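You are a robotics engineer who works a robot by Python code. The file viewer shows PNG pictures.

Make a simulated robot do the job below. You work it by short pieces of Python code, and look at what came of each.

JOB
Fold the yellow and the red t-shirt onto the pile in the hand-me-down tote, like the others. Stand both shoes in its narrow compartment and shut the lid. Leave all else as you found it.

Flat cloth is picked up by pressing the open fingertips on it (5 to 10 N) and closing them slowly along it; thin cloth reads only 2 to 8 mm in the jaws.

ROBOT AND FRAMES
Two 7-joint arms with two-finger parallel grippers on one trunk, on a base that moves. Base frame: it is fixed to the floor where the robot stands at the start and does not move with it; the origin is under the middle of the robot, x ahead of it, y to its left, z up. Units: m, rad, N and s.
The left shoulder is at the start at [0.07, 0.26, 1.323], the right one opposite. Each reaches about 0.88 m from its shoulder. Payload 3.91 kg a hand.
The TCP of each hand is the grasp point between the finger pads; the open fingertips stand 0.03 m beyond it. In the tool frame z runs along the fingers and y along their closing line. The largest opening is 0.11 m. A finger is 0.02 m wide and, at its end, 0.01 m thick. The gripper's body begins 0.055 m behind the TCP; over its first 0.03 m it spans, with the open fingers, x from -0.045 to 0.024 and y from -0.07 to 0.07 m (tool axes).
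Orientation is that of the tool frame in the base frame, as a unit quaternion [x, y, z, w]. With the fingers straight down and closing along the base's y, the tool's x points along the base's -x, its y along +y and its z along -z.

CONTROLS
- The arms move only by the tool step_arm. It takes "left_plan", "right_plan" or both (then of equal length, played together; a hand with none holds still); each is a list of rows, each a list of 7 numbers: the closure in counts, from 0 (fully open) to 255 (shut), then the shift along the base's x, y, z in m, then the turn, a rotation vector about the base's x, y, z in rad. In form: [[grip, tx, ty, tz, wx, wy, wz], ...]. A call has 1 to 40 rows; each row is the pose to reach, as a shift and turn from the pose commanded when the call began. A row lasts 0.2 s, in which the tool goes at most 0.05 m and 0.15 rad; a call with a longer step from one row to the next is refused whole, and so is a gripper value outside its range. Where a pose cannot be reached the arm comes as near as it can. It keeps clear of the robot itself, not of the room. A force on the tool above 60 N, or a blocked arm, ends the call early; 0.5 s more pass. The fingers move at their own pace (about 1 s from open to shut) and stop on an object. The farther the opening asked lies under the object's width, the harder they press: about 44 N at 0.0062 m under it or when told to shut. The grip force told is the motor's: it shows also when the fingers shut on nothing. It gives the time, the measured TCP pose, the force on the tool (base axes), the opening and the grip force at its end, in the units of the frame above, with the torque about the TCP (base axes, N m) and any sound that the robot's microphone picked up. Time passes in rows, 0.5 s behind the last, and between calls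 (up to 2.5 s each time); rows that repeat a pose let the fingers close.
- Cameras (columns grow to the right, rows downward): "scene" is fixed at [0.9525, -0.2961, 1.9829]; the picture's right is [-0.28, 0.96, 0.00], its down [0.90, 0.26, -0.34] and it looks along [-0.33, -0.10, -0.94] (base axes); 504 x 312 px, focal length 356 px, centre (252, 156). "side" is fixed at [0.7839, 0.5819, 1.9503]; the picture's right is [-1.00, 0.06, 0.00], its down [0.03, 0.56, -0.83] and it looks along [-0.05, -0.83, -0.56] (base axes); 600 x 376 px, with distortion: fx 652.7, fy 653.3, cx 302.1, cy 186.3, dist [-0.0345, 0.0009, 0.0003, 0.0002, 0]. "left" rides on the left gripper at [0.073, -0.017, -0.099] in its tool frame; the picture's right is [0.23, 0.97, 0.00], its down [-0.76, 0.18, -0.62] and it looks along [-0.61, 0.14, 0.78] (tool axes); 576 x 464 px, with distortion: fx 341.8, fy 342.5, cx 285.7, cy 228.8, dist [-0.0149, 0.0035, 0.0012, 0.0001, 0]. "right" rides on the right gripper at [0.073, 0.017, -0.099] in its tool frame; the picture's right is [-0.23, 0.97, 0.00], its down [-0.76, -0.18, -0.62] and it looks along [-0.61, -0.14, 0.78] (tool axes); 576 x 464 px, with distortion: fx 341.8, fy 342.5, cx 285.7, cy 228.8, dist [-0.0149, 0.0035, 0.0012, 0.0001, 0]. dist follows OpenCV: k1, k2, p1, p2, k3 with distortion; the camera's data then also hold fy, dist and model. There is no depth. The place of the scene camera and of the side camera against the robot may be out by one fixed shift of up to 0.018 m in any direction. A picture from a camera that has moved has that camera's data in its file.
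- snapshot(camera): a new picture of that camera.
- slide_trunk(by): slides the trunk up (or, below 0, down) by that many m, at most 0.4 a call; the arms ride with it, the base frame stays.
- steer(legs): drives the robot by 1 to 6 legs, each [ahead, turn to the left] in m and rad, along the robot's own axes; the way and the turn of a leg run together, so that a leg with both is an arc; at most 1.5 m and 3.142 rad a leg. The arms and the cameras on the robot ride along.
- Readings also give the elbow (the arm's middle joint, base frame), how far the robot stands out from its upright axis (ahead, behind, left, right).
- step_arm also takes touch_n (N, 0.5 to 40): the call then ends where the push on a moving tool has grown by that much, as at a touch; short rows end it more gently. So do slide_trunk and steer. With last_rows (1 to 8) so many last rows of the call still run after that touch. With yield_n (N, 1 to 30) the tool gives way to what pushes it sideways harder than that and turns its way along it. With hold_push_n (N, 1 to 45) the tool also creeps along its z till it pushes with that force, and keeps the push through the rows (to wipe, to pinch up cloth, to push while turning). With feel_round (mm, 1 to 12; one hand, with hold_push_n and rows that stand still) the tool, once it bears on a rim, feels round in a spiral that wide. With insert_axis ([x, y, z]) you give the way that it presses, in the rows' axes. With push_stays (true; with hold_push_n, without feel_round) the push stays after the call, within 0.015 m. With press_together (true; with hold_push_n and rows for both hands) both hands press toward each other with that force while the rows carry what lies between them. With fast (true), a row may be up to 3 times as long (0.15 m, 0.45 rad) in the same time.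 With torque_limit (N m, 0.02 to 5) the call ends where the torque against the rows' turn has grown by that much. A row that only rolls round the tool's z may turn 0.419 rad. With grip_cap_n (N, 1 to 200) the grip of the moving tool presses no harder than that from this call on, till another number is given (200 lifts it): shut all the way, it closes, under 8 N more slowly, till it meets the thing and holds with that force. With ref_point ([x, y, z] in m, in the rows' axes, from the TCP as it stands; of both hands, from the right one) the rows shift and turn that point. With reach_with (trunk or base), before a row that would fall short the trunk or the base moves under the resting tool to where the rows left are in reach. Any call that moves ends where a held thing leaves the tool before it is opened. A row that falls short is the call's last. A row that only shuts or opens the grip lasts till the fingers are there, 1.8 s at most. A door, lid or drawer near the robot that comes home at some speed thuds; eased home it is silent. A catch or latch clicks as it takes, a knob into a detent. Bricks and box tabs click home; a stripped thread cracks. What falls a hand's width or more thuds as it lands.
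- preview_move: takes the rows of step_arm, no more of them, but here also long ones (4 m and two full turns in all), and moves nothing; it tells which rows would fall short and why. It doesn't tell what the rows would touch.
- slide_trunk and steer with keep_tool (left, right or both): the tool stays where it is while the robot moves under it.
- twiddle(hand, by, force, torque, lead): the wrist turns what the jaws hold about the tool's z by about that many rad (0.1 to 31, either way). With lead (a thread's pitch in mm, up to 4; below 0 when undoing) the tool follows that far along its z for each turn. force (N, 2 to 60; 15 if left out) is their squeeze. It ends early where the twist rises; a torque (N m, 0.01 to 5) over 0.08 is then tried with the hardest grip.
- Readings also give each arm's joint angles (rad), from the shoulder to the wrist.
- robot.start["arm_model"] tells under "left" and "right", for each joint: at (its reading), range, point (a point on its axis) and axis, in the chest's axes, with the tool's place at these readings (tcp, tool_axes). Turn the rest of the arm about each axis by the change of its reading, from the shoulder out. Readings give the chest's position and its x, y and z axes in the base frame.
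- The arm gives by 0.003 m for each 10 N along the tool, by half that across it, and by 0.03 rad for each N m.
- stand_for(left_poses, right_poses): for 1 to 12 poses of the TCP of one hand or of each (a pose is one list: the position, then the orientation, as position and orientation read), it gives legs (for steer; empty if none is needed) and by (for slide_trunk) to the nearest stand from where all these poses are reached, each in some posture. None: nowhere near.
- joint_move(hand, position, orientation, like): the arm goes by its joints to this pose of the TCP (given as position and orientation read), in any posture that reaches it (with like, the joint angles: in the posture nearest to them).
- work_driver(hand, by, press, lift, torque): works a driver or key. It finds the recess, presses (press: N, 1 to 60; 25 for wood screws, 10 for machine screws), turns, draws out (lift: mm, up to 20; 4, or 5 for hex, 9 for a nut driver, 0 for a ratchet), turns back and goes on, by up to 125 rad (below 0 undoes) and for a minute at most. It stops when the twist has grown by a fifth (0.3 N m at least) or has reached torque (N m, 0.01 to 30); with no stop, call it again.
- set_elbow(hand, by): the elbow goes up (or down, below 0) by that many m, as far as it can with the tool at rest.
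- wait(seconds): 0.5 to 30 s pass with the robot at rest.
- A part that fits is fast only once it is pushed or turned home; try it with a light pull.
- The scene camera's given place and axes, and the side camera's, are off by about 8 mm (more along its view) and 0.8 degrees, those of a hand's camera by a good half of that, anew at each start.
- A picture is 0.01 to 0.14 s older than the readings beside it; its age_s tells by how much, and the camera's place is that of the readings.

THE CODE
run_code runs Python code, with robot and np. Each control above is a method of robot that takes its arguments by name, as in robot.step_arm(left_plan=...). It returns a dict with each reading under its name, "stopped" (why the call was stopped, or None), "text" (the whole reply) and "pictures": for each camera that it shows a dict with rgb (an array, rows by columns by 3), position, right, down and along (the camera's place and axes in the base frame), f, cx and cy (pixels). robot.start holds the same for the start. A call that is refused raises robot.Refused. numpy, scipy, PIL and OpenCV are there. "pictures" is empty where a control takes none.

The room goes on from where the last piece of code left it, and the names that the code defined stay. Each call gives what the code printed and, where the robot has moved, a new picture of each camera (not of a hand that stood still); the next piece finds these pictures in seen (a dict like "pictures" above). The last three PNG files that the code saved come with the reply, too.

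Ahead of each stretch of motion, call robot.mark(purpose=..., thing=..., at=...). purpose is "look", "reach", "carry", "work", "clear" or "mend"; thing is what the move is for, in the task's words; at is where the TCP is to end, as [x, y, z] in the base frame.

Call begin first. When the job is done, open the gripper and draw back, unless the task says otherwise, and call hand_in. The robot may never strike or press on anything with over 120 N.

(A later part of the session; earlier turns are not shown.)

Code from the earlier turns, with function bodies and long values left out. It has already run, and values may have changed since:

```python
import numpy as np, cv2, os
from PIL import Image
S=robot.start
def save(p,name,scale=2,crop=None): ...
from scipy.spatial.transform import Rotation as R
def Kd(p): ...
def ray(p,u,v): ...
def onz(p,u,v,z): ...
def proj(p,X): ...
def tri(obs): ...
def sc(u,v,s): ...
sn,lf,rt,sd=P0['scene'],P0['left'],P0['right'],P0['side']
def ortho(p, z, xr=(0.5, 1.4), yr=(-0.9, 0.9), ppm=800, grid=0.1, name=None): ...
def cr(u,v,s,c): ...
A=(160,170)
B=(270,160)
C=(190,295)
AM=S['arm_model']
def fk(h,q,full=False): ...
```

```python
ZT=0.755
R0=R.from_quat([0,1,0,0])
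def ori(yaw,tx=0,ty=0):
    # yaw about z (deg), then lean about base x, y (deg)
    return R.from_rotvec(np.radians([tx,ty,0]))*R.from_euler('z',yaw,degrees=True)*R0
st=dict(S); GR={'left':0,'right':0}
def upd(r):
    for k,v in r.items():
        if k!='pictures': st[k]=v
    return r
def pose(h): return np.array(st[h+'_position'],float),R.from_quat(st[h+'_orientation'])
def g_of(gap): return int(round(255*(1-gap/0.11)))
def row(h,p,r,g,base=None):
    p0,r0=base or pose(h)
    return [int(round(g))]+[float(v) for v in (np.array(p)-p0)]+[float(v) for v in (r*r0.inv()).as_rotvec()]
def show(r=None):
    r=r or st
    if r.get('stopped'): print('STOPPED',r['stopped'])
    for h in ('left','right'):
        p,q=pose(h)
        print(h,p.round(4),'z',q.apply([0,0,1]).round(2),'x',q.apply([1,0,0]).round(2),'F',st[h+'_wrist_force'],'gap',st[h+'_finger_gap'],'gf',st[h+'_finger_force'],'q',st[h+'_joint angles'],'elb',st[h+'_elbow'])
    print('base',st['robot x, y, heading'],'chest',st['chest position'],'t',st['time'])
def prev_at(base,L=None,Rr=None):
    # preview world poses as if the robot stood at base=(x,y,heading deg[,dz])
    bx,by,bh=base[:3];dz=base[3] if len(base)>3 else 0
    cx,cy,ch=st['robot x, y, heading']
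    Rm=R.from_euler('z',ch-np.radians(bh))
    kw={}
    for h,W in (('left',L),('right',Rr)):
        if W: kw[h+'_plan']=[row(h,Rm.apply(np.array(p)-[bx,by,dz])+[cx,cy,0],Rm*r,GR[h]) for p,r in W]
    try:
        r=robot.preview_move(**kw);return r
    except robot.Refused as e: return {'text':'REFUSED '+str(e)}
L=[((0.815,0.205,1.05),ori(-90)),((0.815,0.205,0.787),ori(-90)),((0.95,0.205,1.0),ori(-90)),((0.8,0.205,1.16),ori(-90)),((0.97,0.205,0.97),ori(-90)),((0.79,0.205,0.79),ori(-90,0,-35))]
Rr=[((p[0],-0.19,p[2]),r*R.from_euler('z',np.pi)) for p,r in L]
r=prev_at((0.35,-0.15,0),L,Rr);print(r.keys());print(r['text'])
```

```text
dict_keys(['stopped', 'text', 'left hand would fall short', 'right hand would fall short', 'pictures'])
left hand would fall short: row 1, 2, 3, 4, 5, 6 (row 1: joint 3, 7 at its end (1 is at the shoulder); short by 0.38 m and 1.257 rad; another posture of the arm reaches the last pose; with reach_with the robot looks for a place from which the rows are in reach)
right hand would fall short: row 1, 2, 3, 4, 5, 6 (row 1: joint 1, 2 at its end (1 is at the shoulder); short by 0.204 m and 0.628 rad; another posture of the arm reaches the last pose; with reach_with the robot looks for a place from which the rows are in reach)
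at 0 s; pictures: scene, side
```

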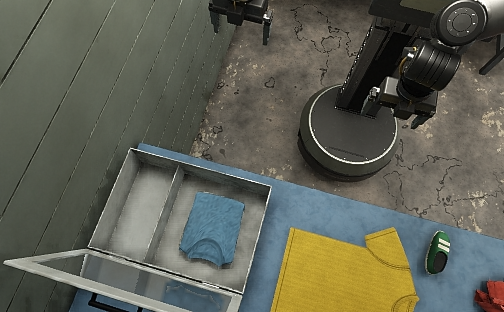

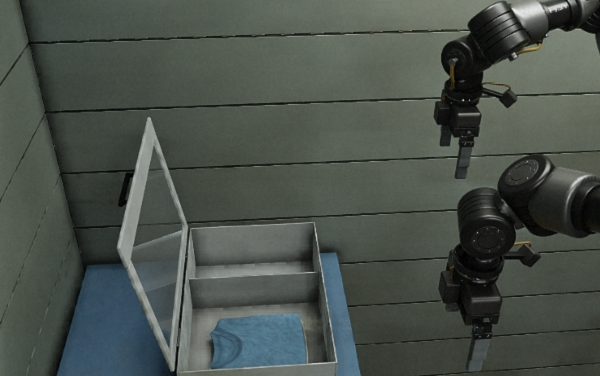

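```python
from scipy.optimize import least_squares
def _rot(a,t):
    K=np.array([[0,-a[2],a[1]],[a[2],0,-a[0]],[-a[1],a[0],0]]);return np.eye(3)+np.sin(t)*K+(1-np.cos(t))*K@K
_M={h:(np.array(AM[h]['axis'])/np.linalg.norm(AM[h]['axis'],axis=1)[:,None],np.array(AM[h]['point']),np.array(AM[h]['at']),np.array(AM[h]['tcp']),np.array(AM[h]['tool_axes']).T,np.array(AM[h]['range'])) for h in AM}
def fk(h,q,full=False):
    ax,pt,at,tcp,ta,_=_M[h];Rm=np.eye(3);t=np.zeros(3);pts=[];axs=[]
    for i in range(7):
        pts.append(Rm@pt[i]+t);axs.append(Rm@ax[i])
        Ri=_rot(ax[i],q[i]-at[i]);t=t+Rm@(pt[i]-Ri@pt[i]);Rm=Rm@Ri
    return (Rm@tcp+t,Rm@ta,np.array(pts),np.array(axs)) if full else (Rm@tcp+t,Rm@ta)
def ik(h,p,r,q0,it=80,center=0.0):
    rg=_M[h][5];q=np.array(q0,float);Rt=r.as_matrix();mid=rg.mean(1);hw=(rg[:,1]-rg[:,0])/2
    for k in range(it):
        t,Rm,pts,axs=fk(h,q,True)
        e=np.r_[p-t,0.3*R.from_matrix(Rt@Rm.T).as_rotvec()]
        J=np.vstack([np.cross(axs,t-pts).T,0.3*axs.T])
        Jp=J.T@np.linalg.inv(J@J.T+1e-4*np.eye(6))
        dq=Jp@e
        if center and k<it-8:
            u=(q-mid)/hw;dq+=(np.eye(7)-np.linalg.pinv(J)@J)@(-center*u**5/hw)
        elif np.linalg.norm(e)<2e-4: break
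        m=np.abs(dq).max()
        if m>0.3:dq*=0.3/m
        q=np.clip(q+dq,rg[:,0],rg[:,1])
    t,Rm=fk(h,q);err=np.linalg.norm(np.r_[p-t,0.3*R.from_matrix(Rt@Rm.T).as_rotvec()])
    return q,err
def margin(h,q):
    rg=_M[h][5];return float(np.minimum(q-rg[:,0],rg[:,1]-q).min())
def tochest(base,p,r):
    Rm=R.from_euler('z',-base[2],degrees=True);return Rm.apply(np.array(p)-[base[0],base[1],base[3]]),Rm*r
def sols(h,base,p,r,n=40,seed=0):
    rs=np.random.RandomState(seed);rg=_M[h][5];pc,rc=tochest(base,p,r);out=[]
    for i in range(n):
        q,e=ik(h,pc,rc,rs.uniform(rg[:,0],rg[:,1]),it=90,center=1.0)
        if e<1e-3 and all(np.abs(q-o).max()>0.35 for o in out): out.append(q)
    out.sort(key=lambda q:-margin(h,q))
    return out
b=(0.35,-0.15,0,1.28)
for h,p,y in (('left',(0.815,0.205,0.787),-90),('right',(0.815,-0.19,0.787),90),('left',(0.815,0.205,1.15),-90),('right',(0.815,-0.19,1.15),90)):
    print(h,p,y)
    for q in sols(h,b,p,ori(y)): print('  ',q.round(2),round(margin(h,q),2),'elbow',fk(h,q,True)[2][3].round(2))
```

```text
left (0.815, 0.205, 0.787) -90
   [ 1.2   0.8  -1.83  1.6  -1.06 -0.27  0.77] 0.41 elbow [ 0.33  0.51 -0.11]
   [ 1.43 -0.27  2.26  1.63  0.85 -0.17  1.8 ] 0.13 elbow [ 0.43  0.18 -0.07]
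   [ 0.18  0.06  0.19  1.68  0.09 -1.87 -1.86] 0.13 elbow [ 0.17  0.29 -0.37]
right (0.815, -0.19, 0.787) 90
   [ 1.28  0.04 -1.97  1.39 -1.12 -0.22  1.36] 0.35 elbow [ 0.43 -0.25 -0.12]
   [ 0.31 -0.11 -0.63  1.5   0.38 -1.83 -1.3 ] 0.18 elbow [ 0.21 -0.2  -0.35]
left (0.815, 0.205, 1.15) -90
   [ 2.34  0.79 -2.26  2.02 -1.26  0.42  1.11] 0.21 elbow [0.29 0.51 0.18]
   [-0.68  2.43  0.65  2.03 -1.06  0.46  1.14] 0.13 elbow [0.28 0.49 0.22]
   [ 2.36 -0.31  2.28  2.04  0.87  0.49  1.5 ] 0.1 elbow [0.34 0.17 0.25]
right (0.815, -0.19, 1.15) 90
   [ 2.19  0.08 -1.98  1.84 -1.06  0.51  1.76] 0.4 elbow [ 0.39 -0.26  0.21]
at 0 s; pictures: none, as the robot has not moved
```

```python
QL=np.array([1.2,0.8,-1.83,1.6,-1.06,-0.27,0.77]);QR=np.array([1.28,0.3,-1.9,1.5,-1.1,-0.22,1.2])
def chk(h,base,W,q0,verbose=True):
    q=q0;res=[]
    for p,r in W:
        pc,rc=tochest(base,p,r);q,e=ik(h,pc,rc,q,it=60,center=0.7)
        el=fk(h,q,True)[2][3];elw=R.from_euler('z',base[2],degrees=True).apply(el)+[base[0],base[1],base[3]]
        res.append((e,margin(h,q)))
        if verbose: print('  ',h[0],np.round(p,2),q.round(2),'err %.3f m %.2f'%res[-1],'elb',elw.round(2))
    return q,res
for b0 in [(0.33,-0.12)]:
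    for hd,zc in ((0,1.25),):
        b=(*b0,hd,zc);print('side folds',b)
        L=[((0.815,0.205,0.787),ori(-90)),((0.95,0.205,1.0),ori(-90)),((0.8,0.205,1.16),ori(-90)),((0.97,0.205,0.97),ori(-90)),((0.79,0.205,0.79),ori(-90,0,-35))]
        Rr=[((p[0],-0.19,p[2]),r*R.from_euler('z',np.pi)) for p,r in L]
        ql,_=chk('left',b,L,QL);qr,_=chk('right',b,Rr,QR)
    for hd in (0,20):
        b=(*b0,hd,1.25);print('mid pick',b)
        chk('left',b,[((0.815,0.02,0.79),ori(0)),((0.815,0.02,1.18),ori(0)),((0.85,0.0,1.18),ori(-60))],ql);chk('right',b,[((0.945,0.02,0.79),ori(180)),((0.945,0.02,1.18),ori(180)),((0.915,-0.11,1.18),ori(120))],qr)
    for hd in (-25,-35):
        b=(*b0,hd,1.25);print('tote',b)
        chk('left',b,[((0.9,-0.403,1.18),ori(-90)),((0.93,-0.403,1.06),ori(-90)),((0.72,-0.403,0.85),ori(-90))],ql);chk('right',b,[((0.9,-0.533,1.18),ori(90)),((0.93,-0.533,1.06),ori(90)),((0.72,-0.533,0.85),ori(90))],qr)
```

```text
side folds (0.33, -0.12, 0, 1.25)
   l [0.82 0.2  0.79] [ 1.33  0.72 -1.91  1.63 -1.08 -0.21  0.88] err 0.000 m 0.39 elb [0.69 0.37 1.17]
   l [0.95 0.2  1.  ] [ 1.87  0.49 -2.2   1.3  -1.17  0.38  0.8 ] err 0.000 m 0.29 elb [0.74 0.3  1.33]
   l [0.8  0.2  1.16] [ 2.42  0.7  -2.25  1.99 -1.25  0.53  1.16] err 0.000 m 0.22 elb [0.62 0.37 1.47]
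   l [0.97 0.2  0.97] [ 1.78  0.44 -2.18  1.14 -1.17  0.38  0.72] err 0.000 m 0.30 elb [0.75 0.28 1.3 ]
   l [0.79 0.2  0.79] [ 0.64  1.01 -1.33  2.03 -0.43 -0.99  0.23] err 0.000 m 0.49 elb [0.54 0.45 1.07]
   r [ 0.82 -0.19  0.79] [ 1.37  0.11 -2.    1.46 -1.1  -0.15  1.36] err 0.000 m 0.36 elb [ 0.77 -0.39  1.16]
   r [ 0.95 -0.19  1.  ] [ 1.83 -0.03 -2.16  1.12 -1.13  0.49  1.18] err 0.000 m 0.34 elb [ 0.77 -0.34  1.33]
   r [ 0.8  -0.19  1.16] [ 2.28  0.15 -2.    1.84 -1.07  0.6   1.69] err 0.000 m 0.39 elb [ 0.69 -0.41  1.49]
   r [ 0.97 -0.19  0.97] [ 1.75 -0.08 -2.19  0.94 -1.14  0.5   1.08] err 0.000 m 0.32 elb [ 0.77 -0.32  1.3 ]
   r [ 0.79 -0.19  0.79] [ 1.29  0.04 -2.12  1.81 -1.27 -1.    1.88] err 0.000 m 0.19 elb [ 0.76 -0.37  1.13]
mid pick (0.33, -0.12, 0, 1.25)
   l [0.82 0.02 0.79] [ 1.32  0.31 -1.88  1.56 -1.18 -0.24  2.82] err 0.000 m 0.18 elb [0.76 0.23 1.15]
   l [0.82 0.02 1.18] [ 2.26  0.32 -1.94  1.85 -1.26  0.59  3.  ] err 0.020 m 0.00 elb [0.69 0.23 1.48]
   l [0.85 0.   1.18] [ 2.31  0.2  -2.11  1.69 -1.12  0.67  1.97] err 0.000 m 0.35 elb [0.69 0.19 1.49]
   r [0.94 0.02 0.79] [ 1.24 -0.4  -2.57  0.03 -0.09  1.15  0.51] err 0.245 m 0.00 elb [ 0.71 -0.22  1.11]
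   r [0.94 0.02 1.18] [ 2.07 -0.4  -2.57  0.47 -0.14  1.48  0.5 ] err 0.117 m 0.00 elb [ 0.71 -0.22  1.39]
   r [ 0.92 -0.11  1.18] [ 2.22 -0.24 -2.29  1.08 -1.07  0.96  0.81] err 0.000 m 0.16 elb [ 0.7  -0.27  1.45]
mid pick (0.33, -0.12, 20, 1.25)
   l [0.82 0.02 0.79] [ 1.28 -0.17 -1.85  1.05 -1.23 -0.13  2.45] err 0.000 m 0.24 elb [0.67 0.18 1.14]
   l [0.82 0.02 1.18] [ 2.25 -0.14 -1.97  1.41 -1.18  0.74  2.78] err 0.000 m 0.22 elb [0.61 0.17 1.47]
   l [0.85 0.   1.18] [ 2.27 -0.28 -2.13  1.21 -1.07  0.89  1.7 ] err 0.000 m 0.12 elb [0.62 0.12 1.47]
   r [0.94 0.02 0.79] [ 1.34 -0.16 -2.14  0.55 -1.08  0.31 -0.37] err 0.000 m 0.25 elb [ 0.79 -0.14  1.15]
   r [0.94 0.02 1.18] [ 2.19 -0.11 -2.38  1.04 -1.11  0.96 -0.09] err 0.000 m 0.19 elb [ 0.76 -0.17  1.45]
   r [ 0.92 -0.11  1.18] [ 2.31  0.29 -2.22  1.6  -1.15  0.68  1.05] err 0.000 m 0.32 elb [ 0.78 -0.32  1.48]
tote (0.33, -0.12, -25, 1.25)
   l [ 0.9  -0.4   1.18] [ 2.15 -0.38 -2.57  0.78 -0.82  1.25  1.81] err 0.030 m 0.00 elb [ 0.71 -0.18  1.42]
   l [ 0.93 -0.4   1.06] [ 1.88 -0.38 -2.57  0.64 -0.88  1.07  1.71] err 0.030 m 0.00 elb [ 0.74 -0.2   1.33]
   l [ 0.72 -0.4   0.85] [ 1.47 -0.3  -1.97  1.17 -1.19  0.05  1.94] err 0.000 m 0.10 elb [ 0.76 -0.19  1.2 ]
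   r [ 0.9  -0.53  1.18] [ 2.1  -0.19 -2.57  0.72 -0.9   1.28  0.6 ] err 0.099 m 0.00 elb [ 0.62 -0.45  1.41]
   r [ 0.93 -0.53  1.06] [ 1.84 -0.22 -2.57  0.54 -0.78  1.2   0.68] err 0.112 m 0.00 elb [ 0.65 -0.45  1.32]
   r [ 0.72 -0.53  0.85] [ 1.54  0.42 -2.03  1.59 -1.1  -0.04  0.73] err 0.000 m 0.37 elb [ 0.55 -0.65  1.22]
tote (0.33, -0.12, -35, 1.25)
   l [ 0.9  -0.4   1.18] [ 2.19 -0.09 -2.38  1.04 -1.13  0.94  1.7 ] err 0.000 m 0.19 elb [ 0.77 -0.17  1.45]
   l [ 0.93 -0.4   1.06] [ 1.93 -0.03 -2.27  0.98 -1.15  0.69  1.64] err 0.000 m 0.29 elb [ 0.81 -0.18  1.36]
   l [ 0.72 -0.4   0.85] [ 1.51 -0.08 -2.    1.44 -1.15 -0.01  2.14] err 0.000 m 0.32 elb [ 0.81 -0.21  1.21]
   r [ 0.9  -0.53  1.18] [ 1.99 -0.35 -2.57  0.41 -0.12  1.56  1.21] err 0.180 m 0.00 elb [ 0.59 -0.44  1.37]
   r [ 0.93 -0.53  1.06] [ 1.68 -0.4  -2.57  0.09 -0.04  1.56  1.29] err 0.215 m 0.00 elb [ 0.61 -0.44  1.26]
   r [ 0.72 -0.53  0.85] [ 1.81 -0.14 -2.2   0.7  -0.36  1.95 -3.  ] err 0.743 m 0.00 elb [ 0.58 -0.52  1.32]
at 0 s; pictures: none, as the robot has not moved
```

```python
def ik2(h,p,r,q0,w=0.02):
    rg=_M[h][5];Rt=r.as_matrix();mid=rg.mean(1);hw=(rg[:,1]-rg[:,0])/2
    q0=np.clip(q0,rg[:,0]+1e-3,rg[:,1]-1e-3)
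    def f(q):
        t,Rm=fk(h,q)
        return np.r_[10*(p-t),3*R.from_matrix(Rt@Rm.T).as_rotvec(),w*((q-mid)/hw)**4,0.1*w*(q-q0)]
    s=least_squares(f,q0,bounds=(rg[:,0],rg[:,1]))
    return s.x,np.linalg.norm(s.fun[:6])/10
def chk(h,base,W,q0,verbose=True):
    q=np.array(q0,float);res=[]
    for p,r in W:
        pc,rc=tochest(base,p,r);q,e=ik2(h,pc,rc,q)
        el=fk(h,q,True)[2][3];elw=R.from_euler('z',base[2],degrees=True).apply(el)+[base[0],base[1],base[3]]
        res.append((e,margin(h,q)))
        if verbose: print('  ',h[0],np.round(p,2),q.round(2),'err %.3f m %.2f'%res[-1],'elb',elw.round(2))
    return q,res
b=(0,0,0,1.323)
pl=(0.511,0.280,1.06);pr=(0.444,-0.101,1.06)
ql,_=chk('left',b,[(pl,ori(-100))],QL);qr,_=chk('right',b,[(pr,ori(80))],QR)
robot.mark(purpose='reach',thing='yellow t-shirt',at=[0.815,0.195,0.79])
try:
    r=upd(robot.joint_move(hand='left',position=list(pl),orientation=list(ori(-100).as_quat()),like=list(ql)));show(r)
    robot.mark(purpose='reach',thing='yellow t-shirt',at=[0.815,-0.192,0.79])
    r=upd(robot.joint_move(hand='right',position=list(pr),orientation=list(ori(80).as_quat()),like=list(qr)));show(r)
    print(r['text'])
except robot.Refused as e: print('REF',e)
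```

```text
l [0.51 0.28 1.06] [ 1.9   0.62 -2.12  1.86 -1.16  0.16  1.03] err 0.000 m 0.31 elb [0.38 0.46 1.41]
   r [ 0.44 -0.1   1.06] [ 1.9   0.21 -2.04  2.02 -1.08  0.13  1.94] err 0.000 m 0.38 elb [ 0.43 -0.31  1.43]
left [0.511  0.2797 1.0598] z [ 0. -0. -1.] x [0.17 0.98 0.  ] F [0.4, -0.5, 0.1] gap 0.11 gf 0.0 q [1.874, 0.63, -2.073, 1.862, -1.197, 0.143, 1.023] elb [0.381, 0.461, 1.406]
right [ 0.4194 -0.4742  1.3088] z [ 0.  0. -1.] x [-1.  0.  0.] F [0.1, 0.0, -0.3] gap 0.11 gf 0.0 q [-0.26, 2.377, 0.34, 1.862, -1.274, 0.724, 2.227] elb [0.17, -0.515, 1.587]
base [-0.0036, 0.0015, -0.003] chest [0.0002, -0.0003, 1.324] t 4.8
left [0.5112 0.2801 1.06  ] z [ 0. -0. -1.] x [0.18 0.98 0.  ] F [0.2, -0.1, 0.0] gap 0.11 gf 0.0 q [1.876, 0.632, -2.072, 1.862, -1.197, 0.145, 1.021] elb [0.381, 0.461, 1.406]
right [ 0.4439 -0.1009  1.0601] z [-0. -0. -1.] x [-0.18 -0.98  0.  ] F [0.1, -0.1, 0.0] gap 0.11 gf 0.1 q [1.909, 0.206, -2.051, 2.021, -1.066, 0.131, 1.946] elb [0.429, -0.311, 1.434]
base [-0.0036, 0.0015, -0.003] chest [0.0003, 0.0001, 1.3232] t 9.6
time: 9.6
left_position: [0.5112, 0.2801, 1.06]
left_orientation: [0.767, 0.642, 0.001, 0.001]
left_wrist_force: [0.2, -0.1, 0.0]
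left_ft_torque: [0.01, 0.02, 0.0]
left_finger_gap: 0.11
left_finger_force: 0.0
left_joint angles: [1.876, 0.632, -2.072, 1.862, -1.197, 0.145, 1.021]
left_elbow: [0.381, 0.461, 1.406]
right_position: [0.4439, -0.1009, 1.0601]
right_orientation: [-0.641, 0.768, 0.0, -0.001]
right_wrist_force: [0.1, -0.1, 0.0]
right_ft_torque: [0.02, 0.01, 0.0]
right_finger_gap: 0.11
right_finger_force: 0.1
right_joint angles: [1.909, 0.206, -2.051, 2.021, -1.066, 0.131, 1.946]
right_elbow: [0.429, -0.311, 1.434]
trunk travel left (down, up): [-0.833, 0.107]
robot x, y, heading: [-0.0036, 0.0015, -0.003]
stands out: [0.58, 0.28, 0.54, 0.38]
chest position: [0.0003, 0.0001, 1.3232]
chest axes: [[1.0, 0.0, -0.0002], [0.0, 1.0, -0.0001], [0.0002, 0.0001, 1.0]]
at 10 s; pictures: scene, right, left, side
```

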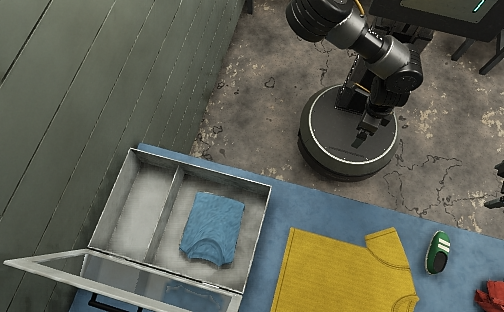

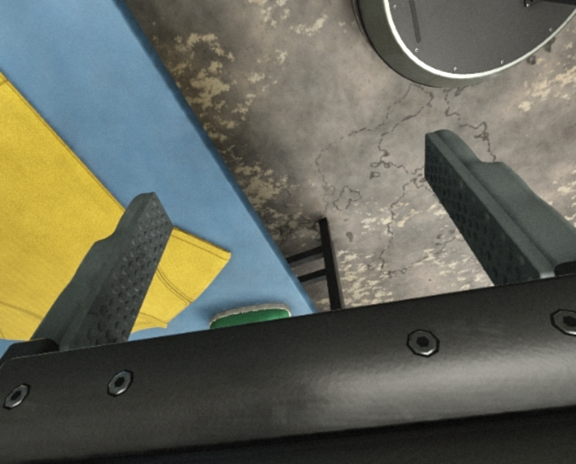

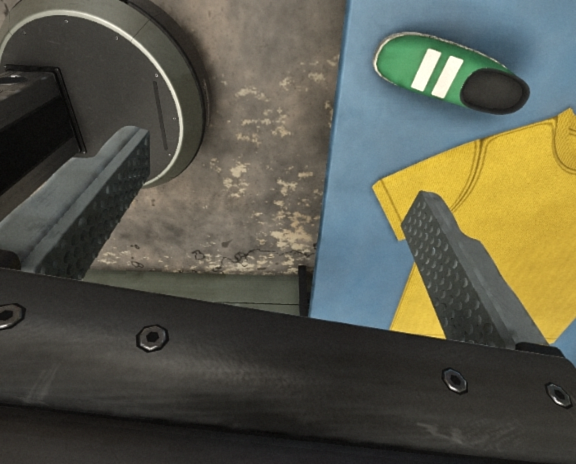

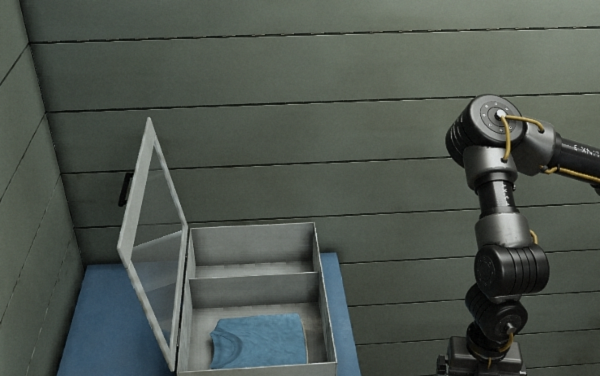

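```python
P1=dict(seen)
def T(r): return r['text'][:900]
b=(0.36,-0.17,10)
L=[((0.815,0.195,0.787),ori(-90)),((0.95,0.195,1.0),ori(-90)),((0.81,0.2,1.16),ori(-105)),((0.97,0.16,0.97),ori(-105)),((0.80,0.205,0.79),ori(-105,0,-25)),((0.78,0.1,0.95),ori(-60)),((0.774,0.007,0.79),ori(-15))]
Rr=[((0.815,-0.19,0.787),ori(90)),((0.95,-0.19,1.0),ori(90)),((0.71,-0.18,1.16),ori(75)),((0.874,-0.224,0.97),ori(75)),((0.70,-0.177,0.79),ori(75,0,-25)),((0.8,-0.15,0.95),ori(120)),((0.90,-0.027,0.79),ori(165))]
print(T(prev_at(b,L,Rr)))
b=(0.36,-0.17,-25)
L=[((0.85,-0.35,1.18),ori(-90)),((0.93,-0.403,1.06),ori(-90)),((0.72,-0.403,0.85),ori(-90))]
Rr=[((p[0],p[1]-0.13,p[2]),ori(90)) for p,r in L]
print(T(prev_at(b,L,Rr)))
def drive_end(legs,s=None):
    x,y,h=s or st['robot x, y, heading']
    for d,a in legs:
        c=d*np.sinc(a/2/np.pi);x+=c*np.cos(h+a/2);y+=c*np.sin(h+a/2);h+=a
    return np.array([x,y,h])
tg=np.array([0.36,-0.17,np.radians(10)])
s=least_squares(lambda v:np.r_[drive_end([(v[0],v[1]),(v[2],v[3])])-tg,0.01*(v[0]-v[2])],[0.2,-0.8,0.2,1.0]);print(s.x)
```

```text
right hand would fall short: row 7 (row 7: the arm would meet the other arm; short by 0.028 m and 0.105 rad; another posture of the arm reaches the last pose; with reach_with the robot looks for a place from which the rows are in reach)
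every row is in reach
[ 0.210865   -0.96352111  0.210865    1.14105403]
at 10 s; pictures: scene, side
```

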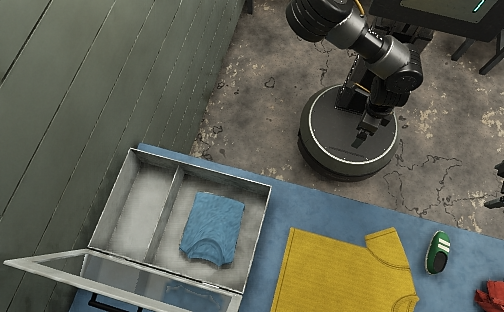

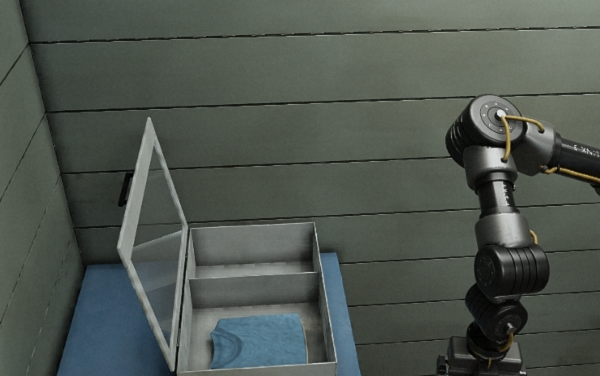

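```python
robot.mark(purpose='reach',thing='yellow t-shirt',at=[0.815,0.195,0.79])
r=upd(robot.steer(legs=[[0.211,-0.9635],[0.211,1.141]]));show(r)
```

```text
left [0.8145 0.1934 1.0601] z [ 0. -0. -1.] x [ 0.  1. -0.] F [0.2, 0.0, 0.0] gap 0.11 gf 0.3 q [1.874, 0.634, -2.068, 1.861, -1.199, 0.145, 1.019] elb [0.655, 0.351, 1.405]
right [ 0.8138 -0.1934  1.0603] z [-0.  0. -1.] x [ 0. -1. -0.] F [0.2, -0.3, 0.0] gap 0.11 gf 0.2 q [1.908, 0.208, -2.049, 2.021, -1.068, 0.129, 1.936] elb [0.836, -0.403, 1.434]
base [0.3576, -0.1711, 0.173] chest [0.3588, -0.1703, 1.3232] t 15.6
at 16 s; pictures: scene, right, left, side
```

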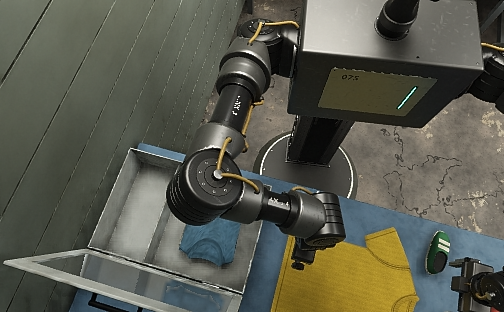

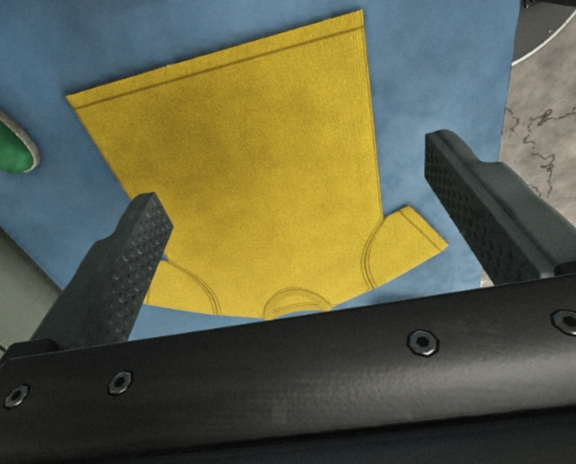

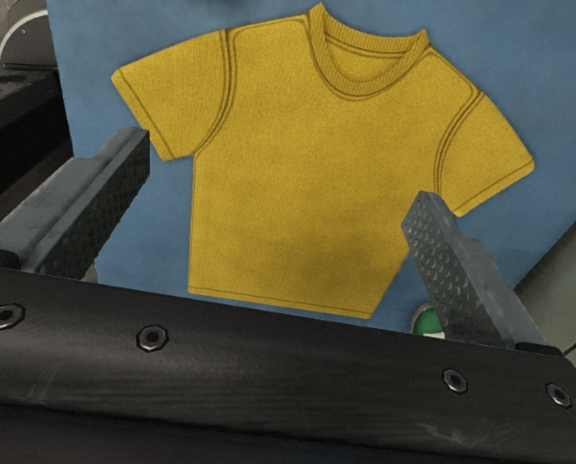

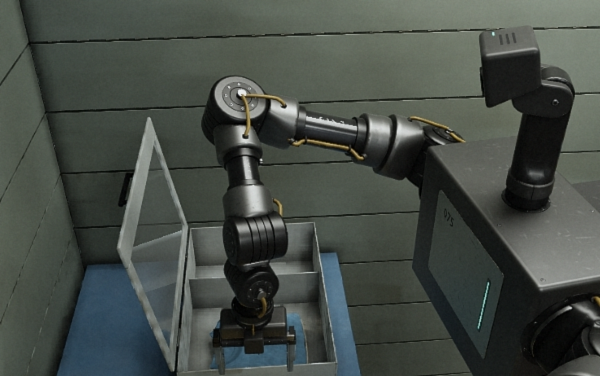

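```python
P2=dict(seen)
l,r_=P2['left'],P2['right']
save(l,'a.png',3.5,crop=(100,0,540,200))
print('hem near',tri([(l,188,291),(r_,362,9)]))
print('hem far',tri([(l,371,318),(r_,66,96)]))
print('sleeve near out',tri([(l,110,75),(r_,448,246)]))
print('sleeve near in',tri([(l,163,160),(r_,409,205)]))
print('armpit',tri([(l,193,154),(r_,383,217)]))
ortho(l,0.757,xr=(0.55,1.25),yr=(-0.35,0.4),ppm=1400,grid=0.05,name='b.png');ortho(r_,0.757,xr=(0.55,1.25),yr=(-0.35,0.4),ppm=1400,grid=0.05,name='c.png');
```

```text
hem near (array([ 0.7346, -0.2107,  0.7661]), [0.0019, 0.0019])
hem far (array([ 1.0659, -0.2033,  0.7706]), [0.0027, 0.0027])
sleeve near out (array([0.6342, 0.1268, 0.7677]), [0.0018, 0.0018])
sleeve near in (array([0.6918, 0.0357, 0.768 ]), [0.0014, 0.0014])
armpit (array([0.7277, 0.051 , 0.7652]), [0.0015, 0.0015])
at 16 s; pictures: a.png, b.png, c.png
```

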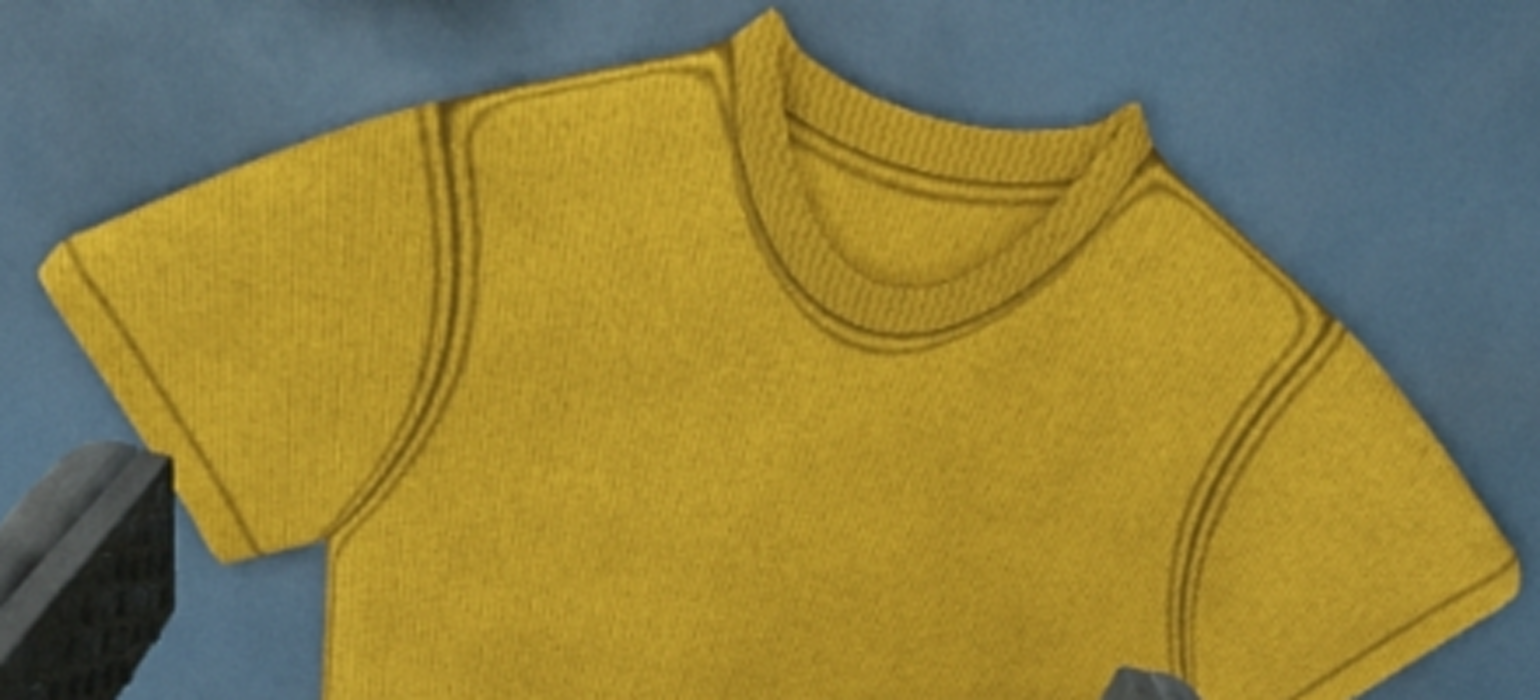

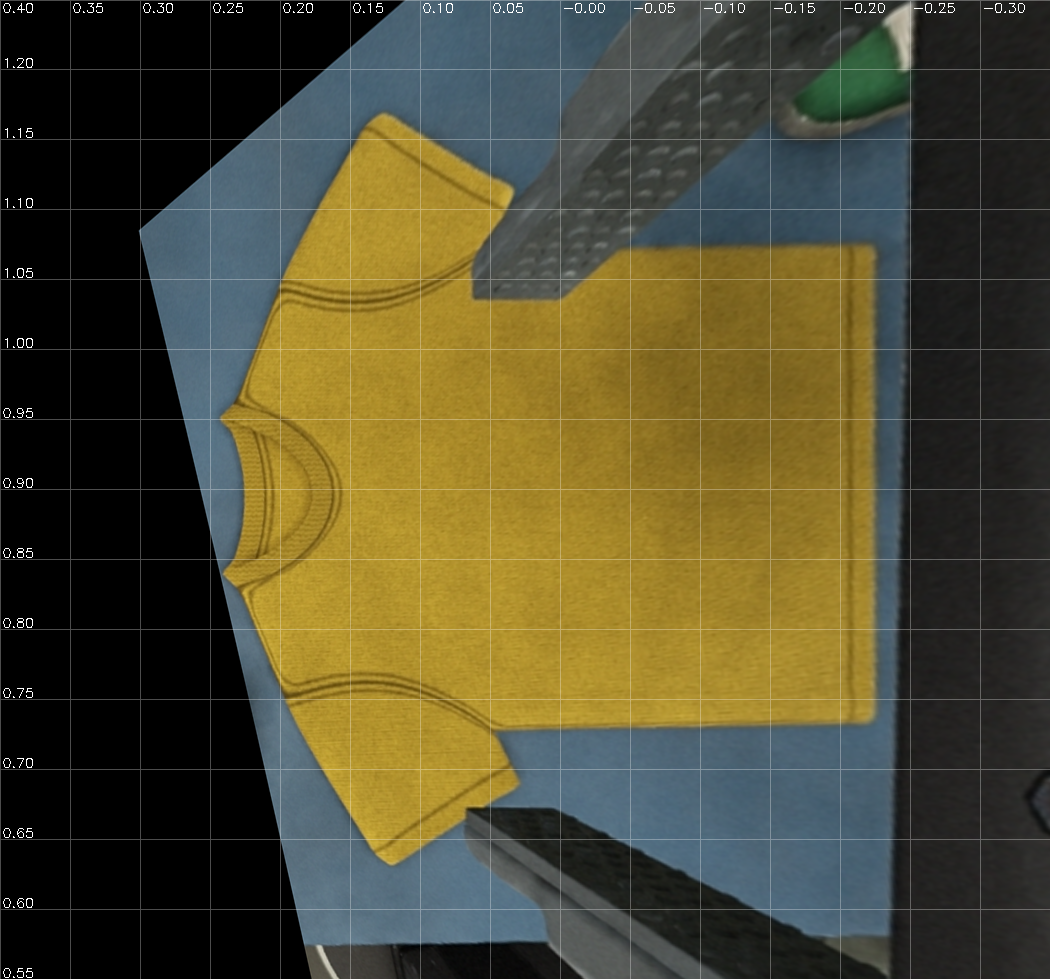

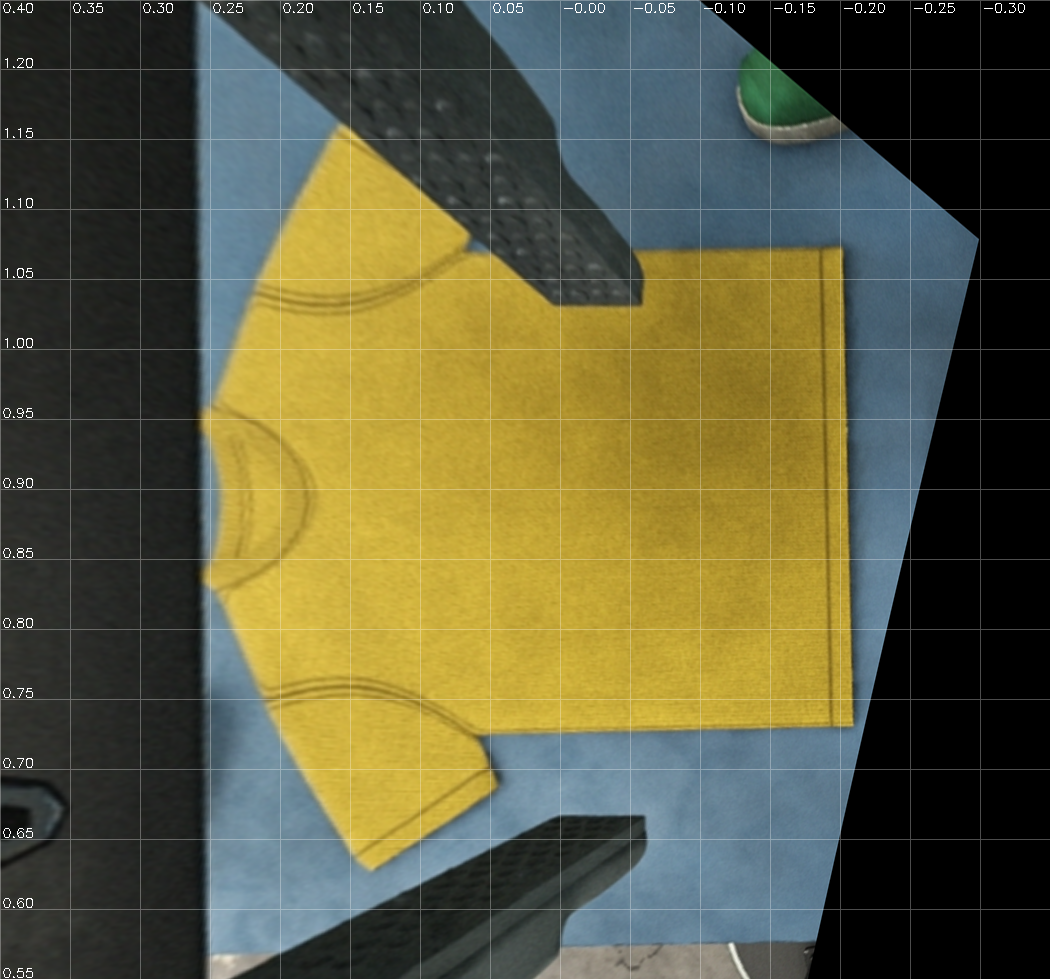

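```python
from scipy.spatial.transform import Slerp
from scipy.interpolate import PchipInterpolator
def mkpath(W,v=0.04,w=0.12,ease=2.0,smooth=True,nmin=1):
    # W: {hand:[(p,r,g),...]} equal lengths; returns {hand:[(p,r,g)] per row}
    hs=list(W);K=len(W[hs[0]]);full={}
    for h in hs:
        p0,r0=pose(h);full[h]=[(p0,r0,GR[h])]+[(np.array(p,float),r,g) for p,r,g in W[h]]
    vs=np.broadcast_to(v,(K,))
    d=[max(max(np.linalg.norm(full[h][i+1][0]-full[h][i][0])/vs[i],(full[h][i+1][1]*full[h][i][1].inv()).magnitude()/w) for h in hs) for i in range(K)]
    d=np.maximum(d,0.3);s=np.r_[0,np.cumsum(d)]
    for stretch in np.arange(1,3,0.05):
        Tt=s[-1]*stretch;e=min(ease,Tt)
        n=max(int(np.ceil(Tt+e)),nmin);t=np.linspace(0,n,n*20+1)
        vel=np.minimum(1,np.minimum(t,n-t)/max(e,1e-6)+0.05);u=np.r_[0,np.cumsum((vel[1:]+vel[:-1])/2)];u=(u/u[-1]*s[-1])[20::20];u=np.clip(u,0,s[-1])
        out={};ok=True
        for h in hs:
            Pp=np.array([a[0] for a in full[h]])
            Pi=PchipInterpolator(s,Pp)(u) if smooth else np.stack([np.interp(u,s,Pp[:,k]) for k in range(3)],1)
            Ri=Slerp(s,R.concatenate([a[1] for a in full[h]]))(u);Gi=np.interp(u,s,[a[2] for a in full[h]])
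            out[h]=[(Pi[i],Ri[i],Gi[i]) for i in range(n)]
            pp=np.vstack([Pp[0],Pi])
            if np.linalg.norm(np.diff(pp,axis=0),axis=1).max()>0.0485: ok=False
            rr=R.concatenate([full[h][0][1],Ri])
            if (rr[1:]*rr[:-1].inv()).magnitude().max()>0.145: ok=False
        if ok: return out
    raise Exception('path')
def plans(path,i0=0,i1=None):
    return {h+'_plan':[row(h,*a) for a in path[h][i0:i1]] for h in path}
def pv(W,**kw):
    path=mkpath(W,**kw);n=len(next(iter(path.values())))
    idx=np.unique(np.linspace(0,n-1,min(n,40)).round().astype(int))
    try: r=robot.preview_move(**{h+'_plan':[row(h,*path[h][i]) for i in idx] for h in path})
    except robot.Refused as e: return 'REFUSED '+str(e)
    return '%d rows: '%n+r['text'][:700]
def go(W,v=0.04,w=0.12,ease=2.0,smooth=True,check=True,quiet=False,**kw):
    if check:
        t=pv(W,v=v,w=w,ease=ease,smooth=smooth)
        if 'every row is in reach' not in t: print(t);raise Exception('not in reach')
    path=mkpath(W,v=v,w=w,ease=ease,smooth=smooth);n=len(next(iter(path.values())))
    k=int(np.ceil(n/40));cut=np.linspace(0,n,k+1).round().astype(int)
    for a,b in zip(cut[:-1],cut[1:]):
        r=upd(robot.step_arm(**plans(path,a,b),**kw))
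        for h in path: GR[h]=int(round(path[h][b-1][2]))
        if r['stopped']: break
    if not quiet: show(r)
    return r
g5=g_of(0.05)
robot.mark(purpose='reach',thing='yellow t-shirt',at=[0.806,0.197,0.797])
r=go({'left':[((0.806,0.197,0.808),ori(-89),g5)],'right':[((0.812,-0.191,0.808),ori(91),g5)]})
```

```text
left [0.8068 0.1972 0.8072] z [-0.  0. -1.] x [-0.01  1.    0.  ] F [0.5, -0.4, 0.1] gap 0.0499 gf 0.0 q [1.328, 0.522, -2.126, 1.442, -0.88, -0.126, 0.775] elb [0.677, 0.318, 1.226]
right [ 0.8126 -0.1906  0.8077] z [-0. -0. -1.] x [ 0.01 -1.    0.  ] F [0.0, -0.1, 0.2] gap 0.0499 gf 0.1 q [1.326, 0.131, -2.169, 1.546, -0.939, -0.225, 1.576] elb [0.834, -0.376, 1.2151]
base [0.3576, -0.1711, 0.173] chest [0.3591, -0.1697, 1.3232] t 17.8
at 18 s; pictures: scene, right, left, side
```

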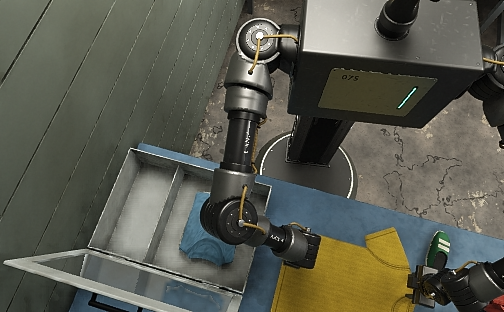

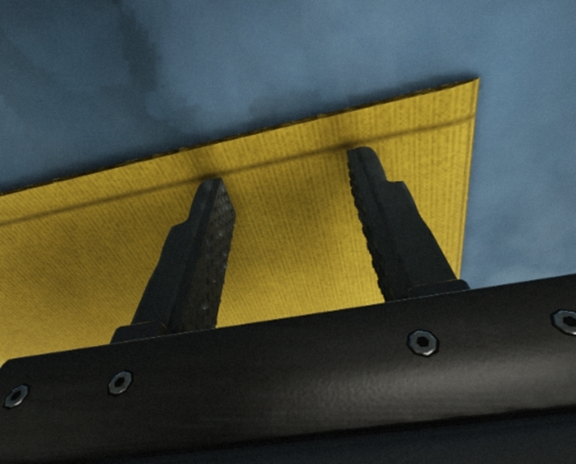

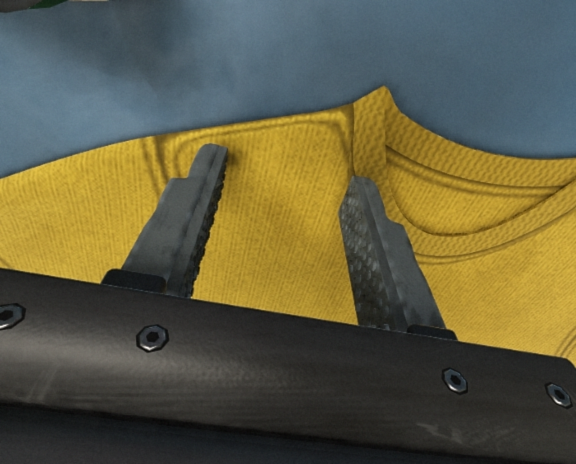

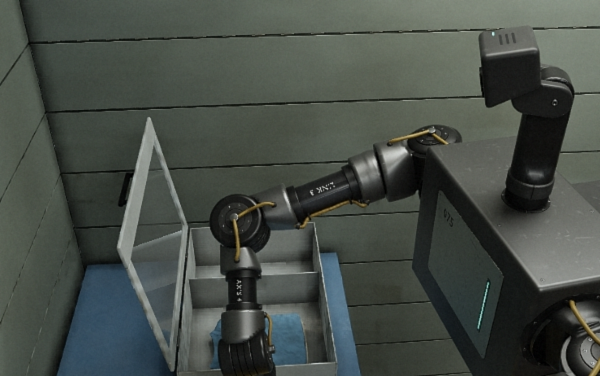

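```python
def pinch(hs,f=7,n_still=6,n_close=10,press=True):
    if press:
        r=upd(robot.step_arm(**{h+'_plan':[[GR[h],0,0,0,0,0,0]]*n_still for h in hs},hold_push_n=f))
        show(r)
        if min(st[h+'_wrist_force'][2] for h in hs)<0.5*f: print('no contact yet');return r
    r=upd(robot.step_arm(**{h+'_plan':[[int(g),0,0,0,0,0,0] for g in np.linspace(GR[h],255,n_close+1)[1:]]+[[255,0,0,0,0,0,0]]*2 for h in hs},hold_push_n=f))
    for h in hs: GR[h]=255
    show(r);return r
robot.mark(purpose='work',thing='yellow t-shirt',at=[0.806,0.197,0.793])
r=pinch(['left','right']);print(r['text'][:400])
```

```text
left [0.8061 0.1977 0.794 ] z [-0. -0. -1.] x [-0.01  1.    0.  ] F [0.2, -0.1, 0.3] gap 0.0499 gf 0.4 q [1.3, 0.511, -2.128, 1.405, -0.859, -0.126, 0.756] elb [0.677, 0.315, 1.216]
right [ 0.8124 -0.19    0.7945] z [-0. -0. -1.] x [ 0.01 -1.    0.  ] F [0.1, 0.0, 0.2] gap 0.0499 gf 0.0 q [1.299, 0.124, -2.178, 1.506, -0.922, -0.229, 1.552] elb [0.831, -0.373, 1.2049]
base [0.3576, -0.1711, 0.173] chest [0.3593, -0.1695, 1.3232] t 19.5
no contact yet
time: 19.5
left_position: [0.8061, 0.1977, 0.794]
left_orientation: [0.703, 0.711, -0.001, -0.001]
left_wrist_force: [0.2, -0.1, 0.3]
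left_mean force: [0.36, -0.18, 0.18]
left_ft_torque: [0.02, -0.01, 0.01]
left_finger_gap: 0.0499
left_finger_force: 0.4
left_joint angles: [1.3, 0.511, -2.128, 1.405, -0.859, -0.126, 0.756]
left_elbow: [0.677, 0.315, 1.216]
right_position: [0.8124, -0.19, 0.7945]
ri
at 20 s; pictures: scene, right, left, side
```

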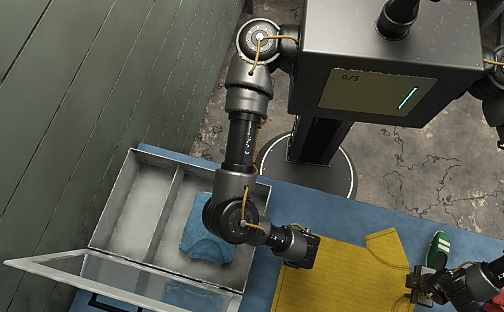

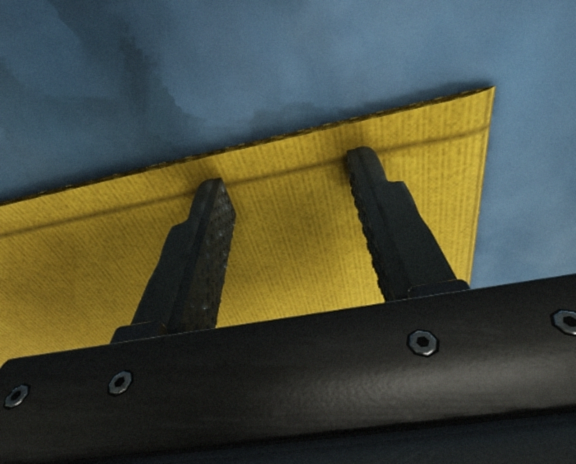

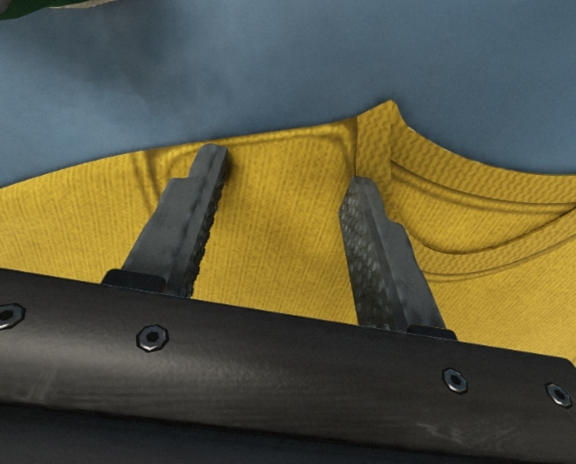

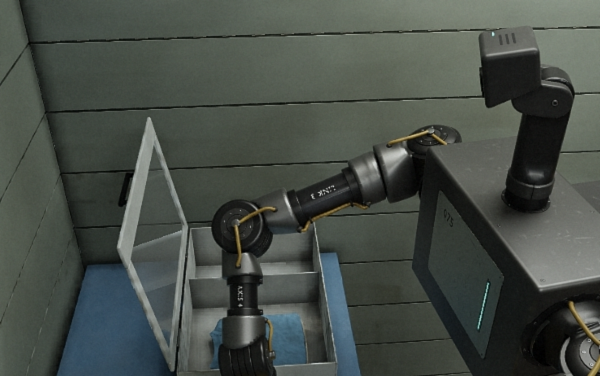

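```python
r=pinch(['left','right'],n_still=7)
```

```text
left [0.8063 0.1977 0.7924] z [ 0.  0. -1.] x [-0.01  1.    0.  ] F [-0.6, -0.3, 7.4] gap 0.0499 gf 0.0 q [1.295, 0.51, -2.128, 1.396, -0.853, -0.127, 0.75] elb [0.676, 0.314, 1.214]
right [ 0.8121 -0.1901  0.7925] z [ 0. -0. -1.] x [ 0.01 -1.    0.  ] F [-0.1, -0.7, 7.0] gap 0.0499 gf 0.1 q [1.293, 0.122, -2.178, 1.497, -0.918, -0.229, 1.546] elb [0.83, -0.373, 1.203]
base [0.3576, -0.1711, 0.173] chest [0.3577, -0.17, 1.3232] t 21.1
left [0.8061 0.1971 0.7925] z [ 0.01  0.   -1.  ] x [-0.02  1.    0.  ] F [1.0, -0.5, 6.9] gap 0.0035 gf 43.7 q [1.293, 0.513, -2.122, 1.405, -0.852, -0.138, 0.754] elb [0.676, 0.315, 1.214]
right [ 0.812  -0.1899  0.7926] z [ 0. -0. -1.] x [ 0.02 -1.    0.  ] F [-0.2, 0.7, 7.0] gap 0.0035 gf 44.2 q [1.293, 0.124, -2.176, 1.503, -0.916, -0.239, 1.543] elb [0.83, -0.374, 1.202]
base [0.3576, -0.1711, 0.173] chest [0.358, -0.1698, 1.3232] t 26.1
at 26 s; pictures: scene, right, left, side
```

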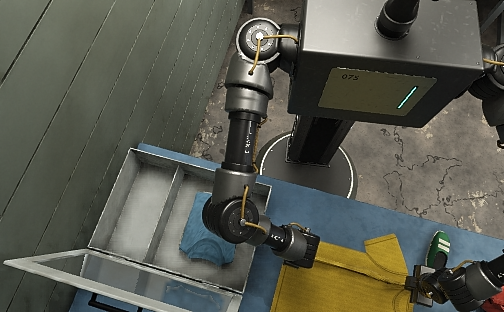

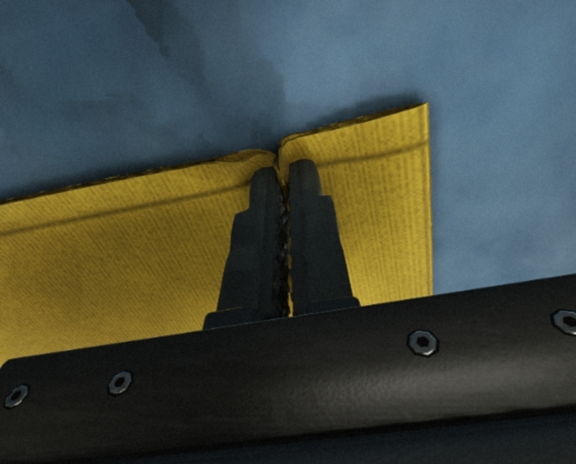

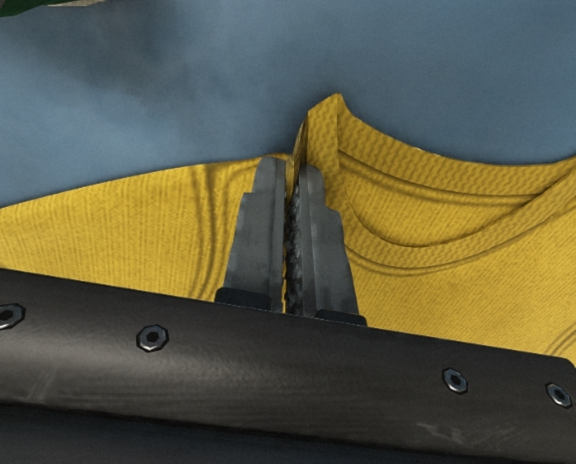

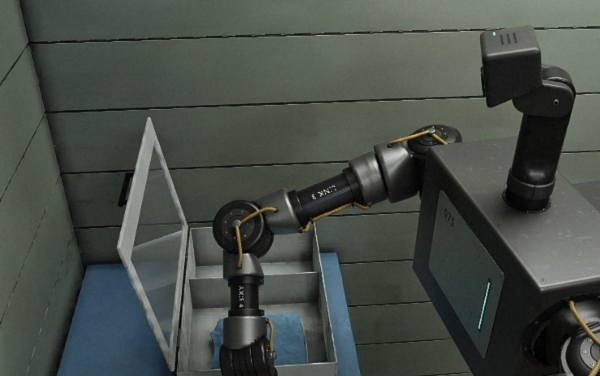

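```python
ZT=0.76
def midposes(c,phi,hs=0.065,roll=0,z=0.795):
    a=np.radians(phi);u=np.array([np.cos(a),np.sin(a),0]);n=np.array([-np.sin(a),np.cos(a),0]) # n: to the left hand
    c=np.array([c[0],c[1],z])
    rl=R.from_rotvec(-np.radians(roll)*u)*ori(phi-90);rr=R.from_rotvec(np.radians(roll)*u)*ori(phi+90)
    return (c+hs*n,rl),(c-hs*n,rr)
print(midposes((0.83,0),0,roll=10)[0][1].apply([0,0,1]),midposes((0.83,0),0,roll=10)[0][1].apply([1,0,0]))
for phi in (75,60,45):
  for hd in (10,25):
    for roll in (0,8):
        a,b=midposes((0.83,-0.01),phi,roll=roll)
        L=[((0.8,0.197,0.95),ori(-80)),(a[0]+[0,0,0.1],a[1]),a,(a[0]+[0,0,0.3],a[1])]
        Rr=[((0.85,-0.19,0.95),ori(100)),(b[0]+[0,0,0.1],b[1]),b,(b[0]+[0,0,0.3],b[1])]
        print(phi,hd,roll,prev_at((0.358,-0.17,hd),L,Rr)['text'][:170].replace('\n',' '))
```

```text
[ 1.38777878e-17 -1.73648178e-01 -9.84807753e-01] [-1.67400815e-16  9.84807753e-01 -1.73648178e-01]
75 10 0 left hand would fall short: row 2 (row 2: the arm would meet the other arm; short by 0.014 m and 0.07 rad; another posture of the arm reaches the last pose; with reach_wi
75 10 8 right hand would fall short: row 3 (row 3: joint 2, 3 at its end (1 is at the shoulder); short by 0.031 m and 0.0 rad; another posture of the arm reaches the last pose; w
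75 25 0 every row is in reach
75 25 8 every row is in reach
60 10 0 left hand would fall short: row 4 (row 4: the arm would meet the other arm; short by 0.192 m and 0.0 rad; another posture of the arm reaches the last pose; with reach_wit
60 10 8 every row is in reach
60 25 0 every row is in reach
60 25 8 every row is in reach
45 10 0 every row is in reach
45 10 8 every row is in reach
45 25 0 every row is in reach
45 25 8 every row is in reach
at 26 s; pictures: scene, side
```

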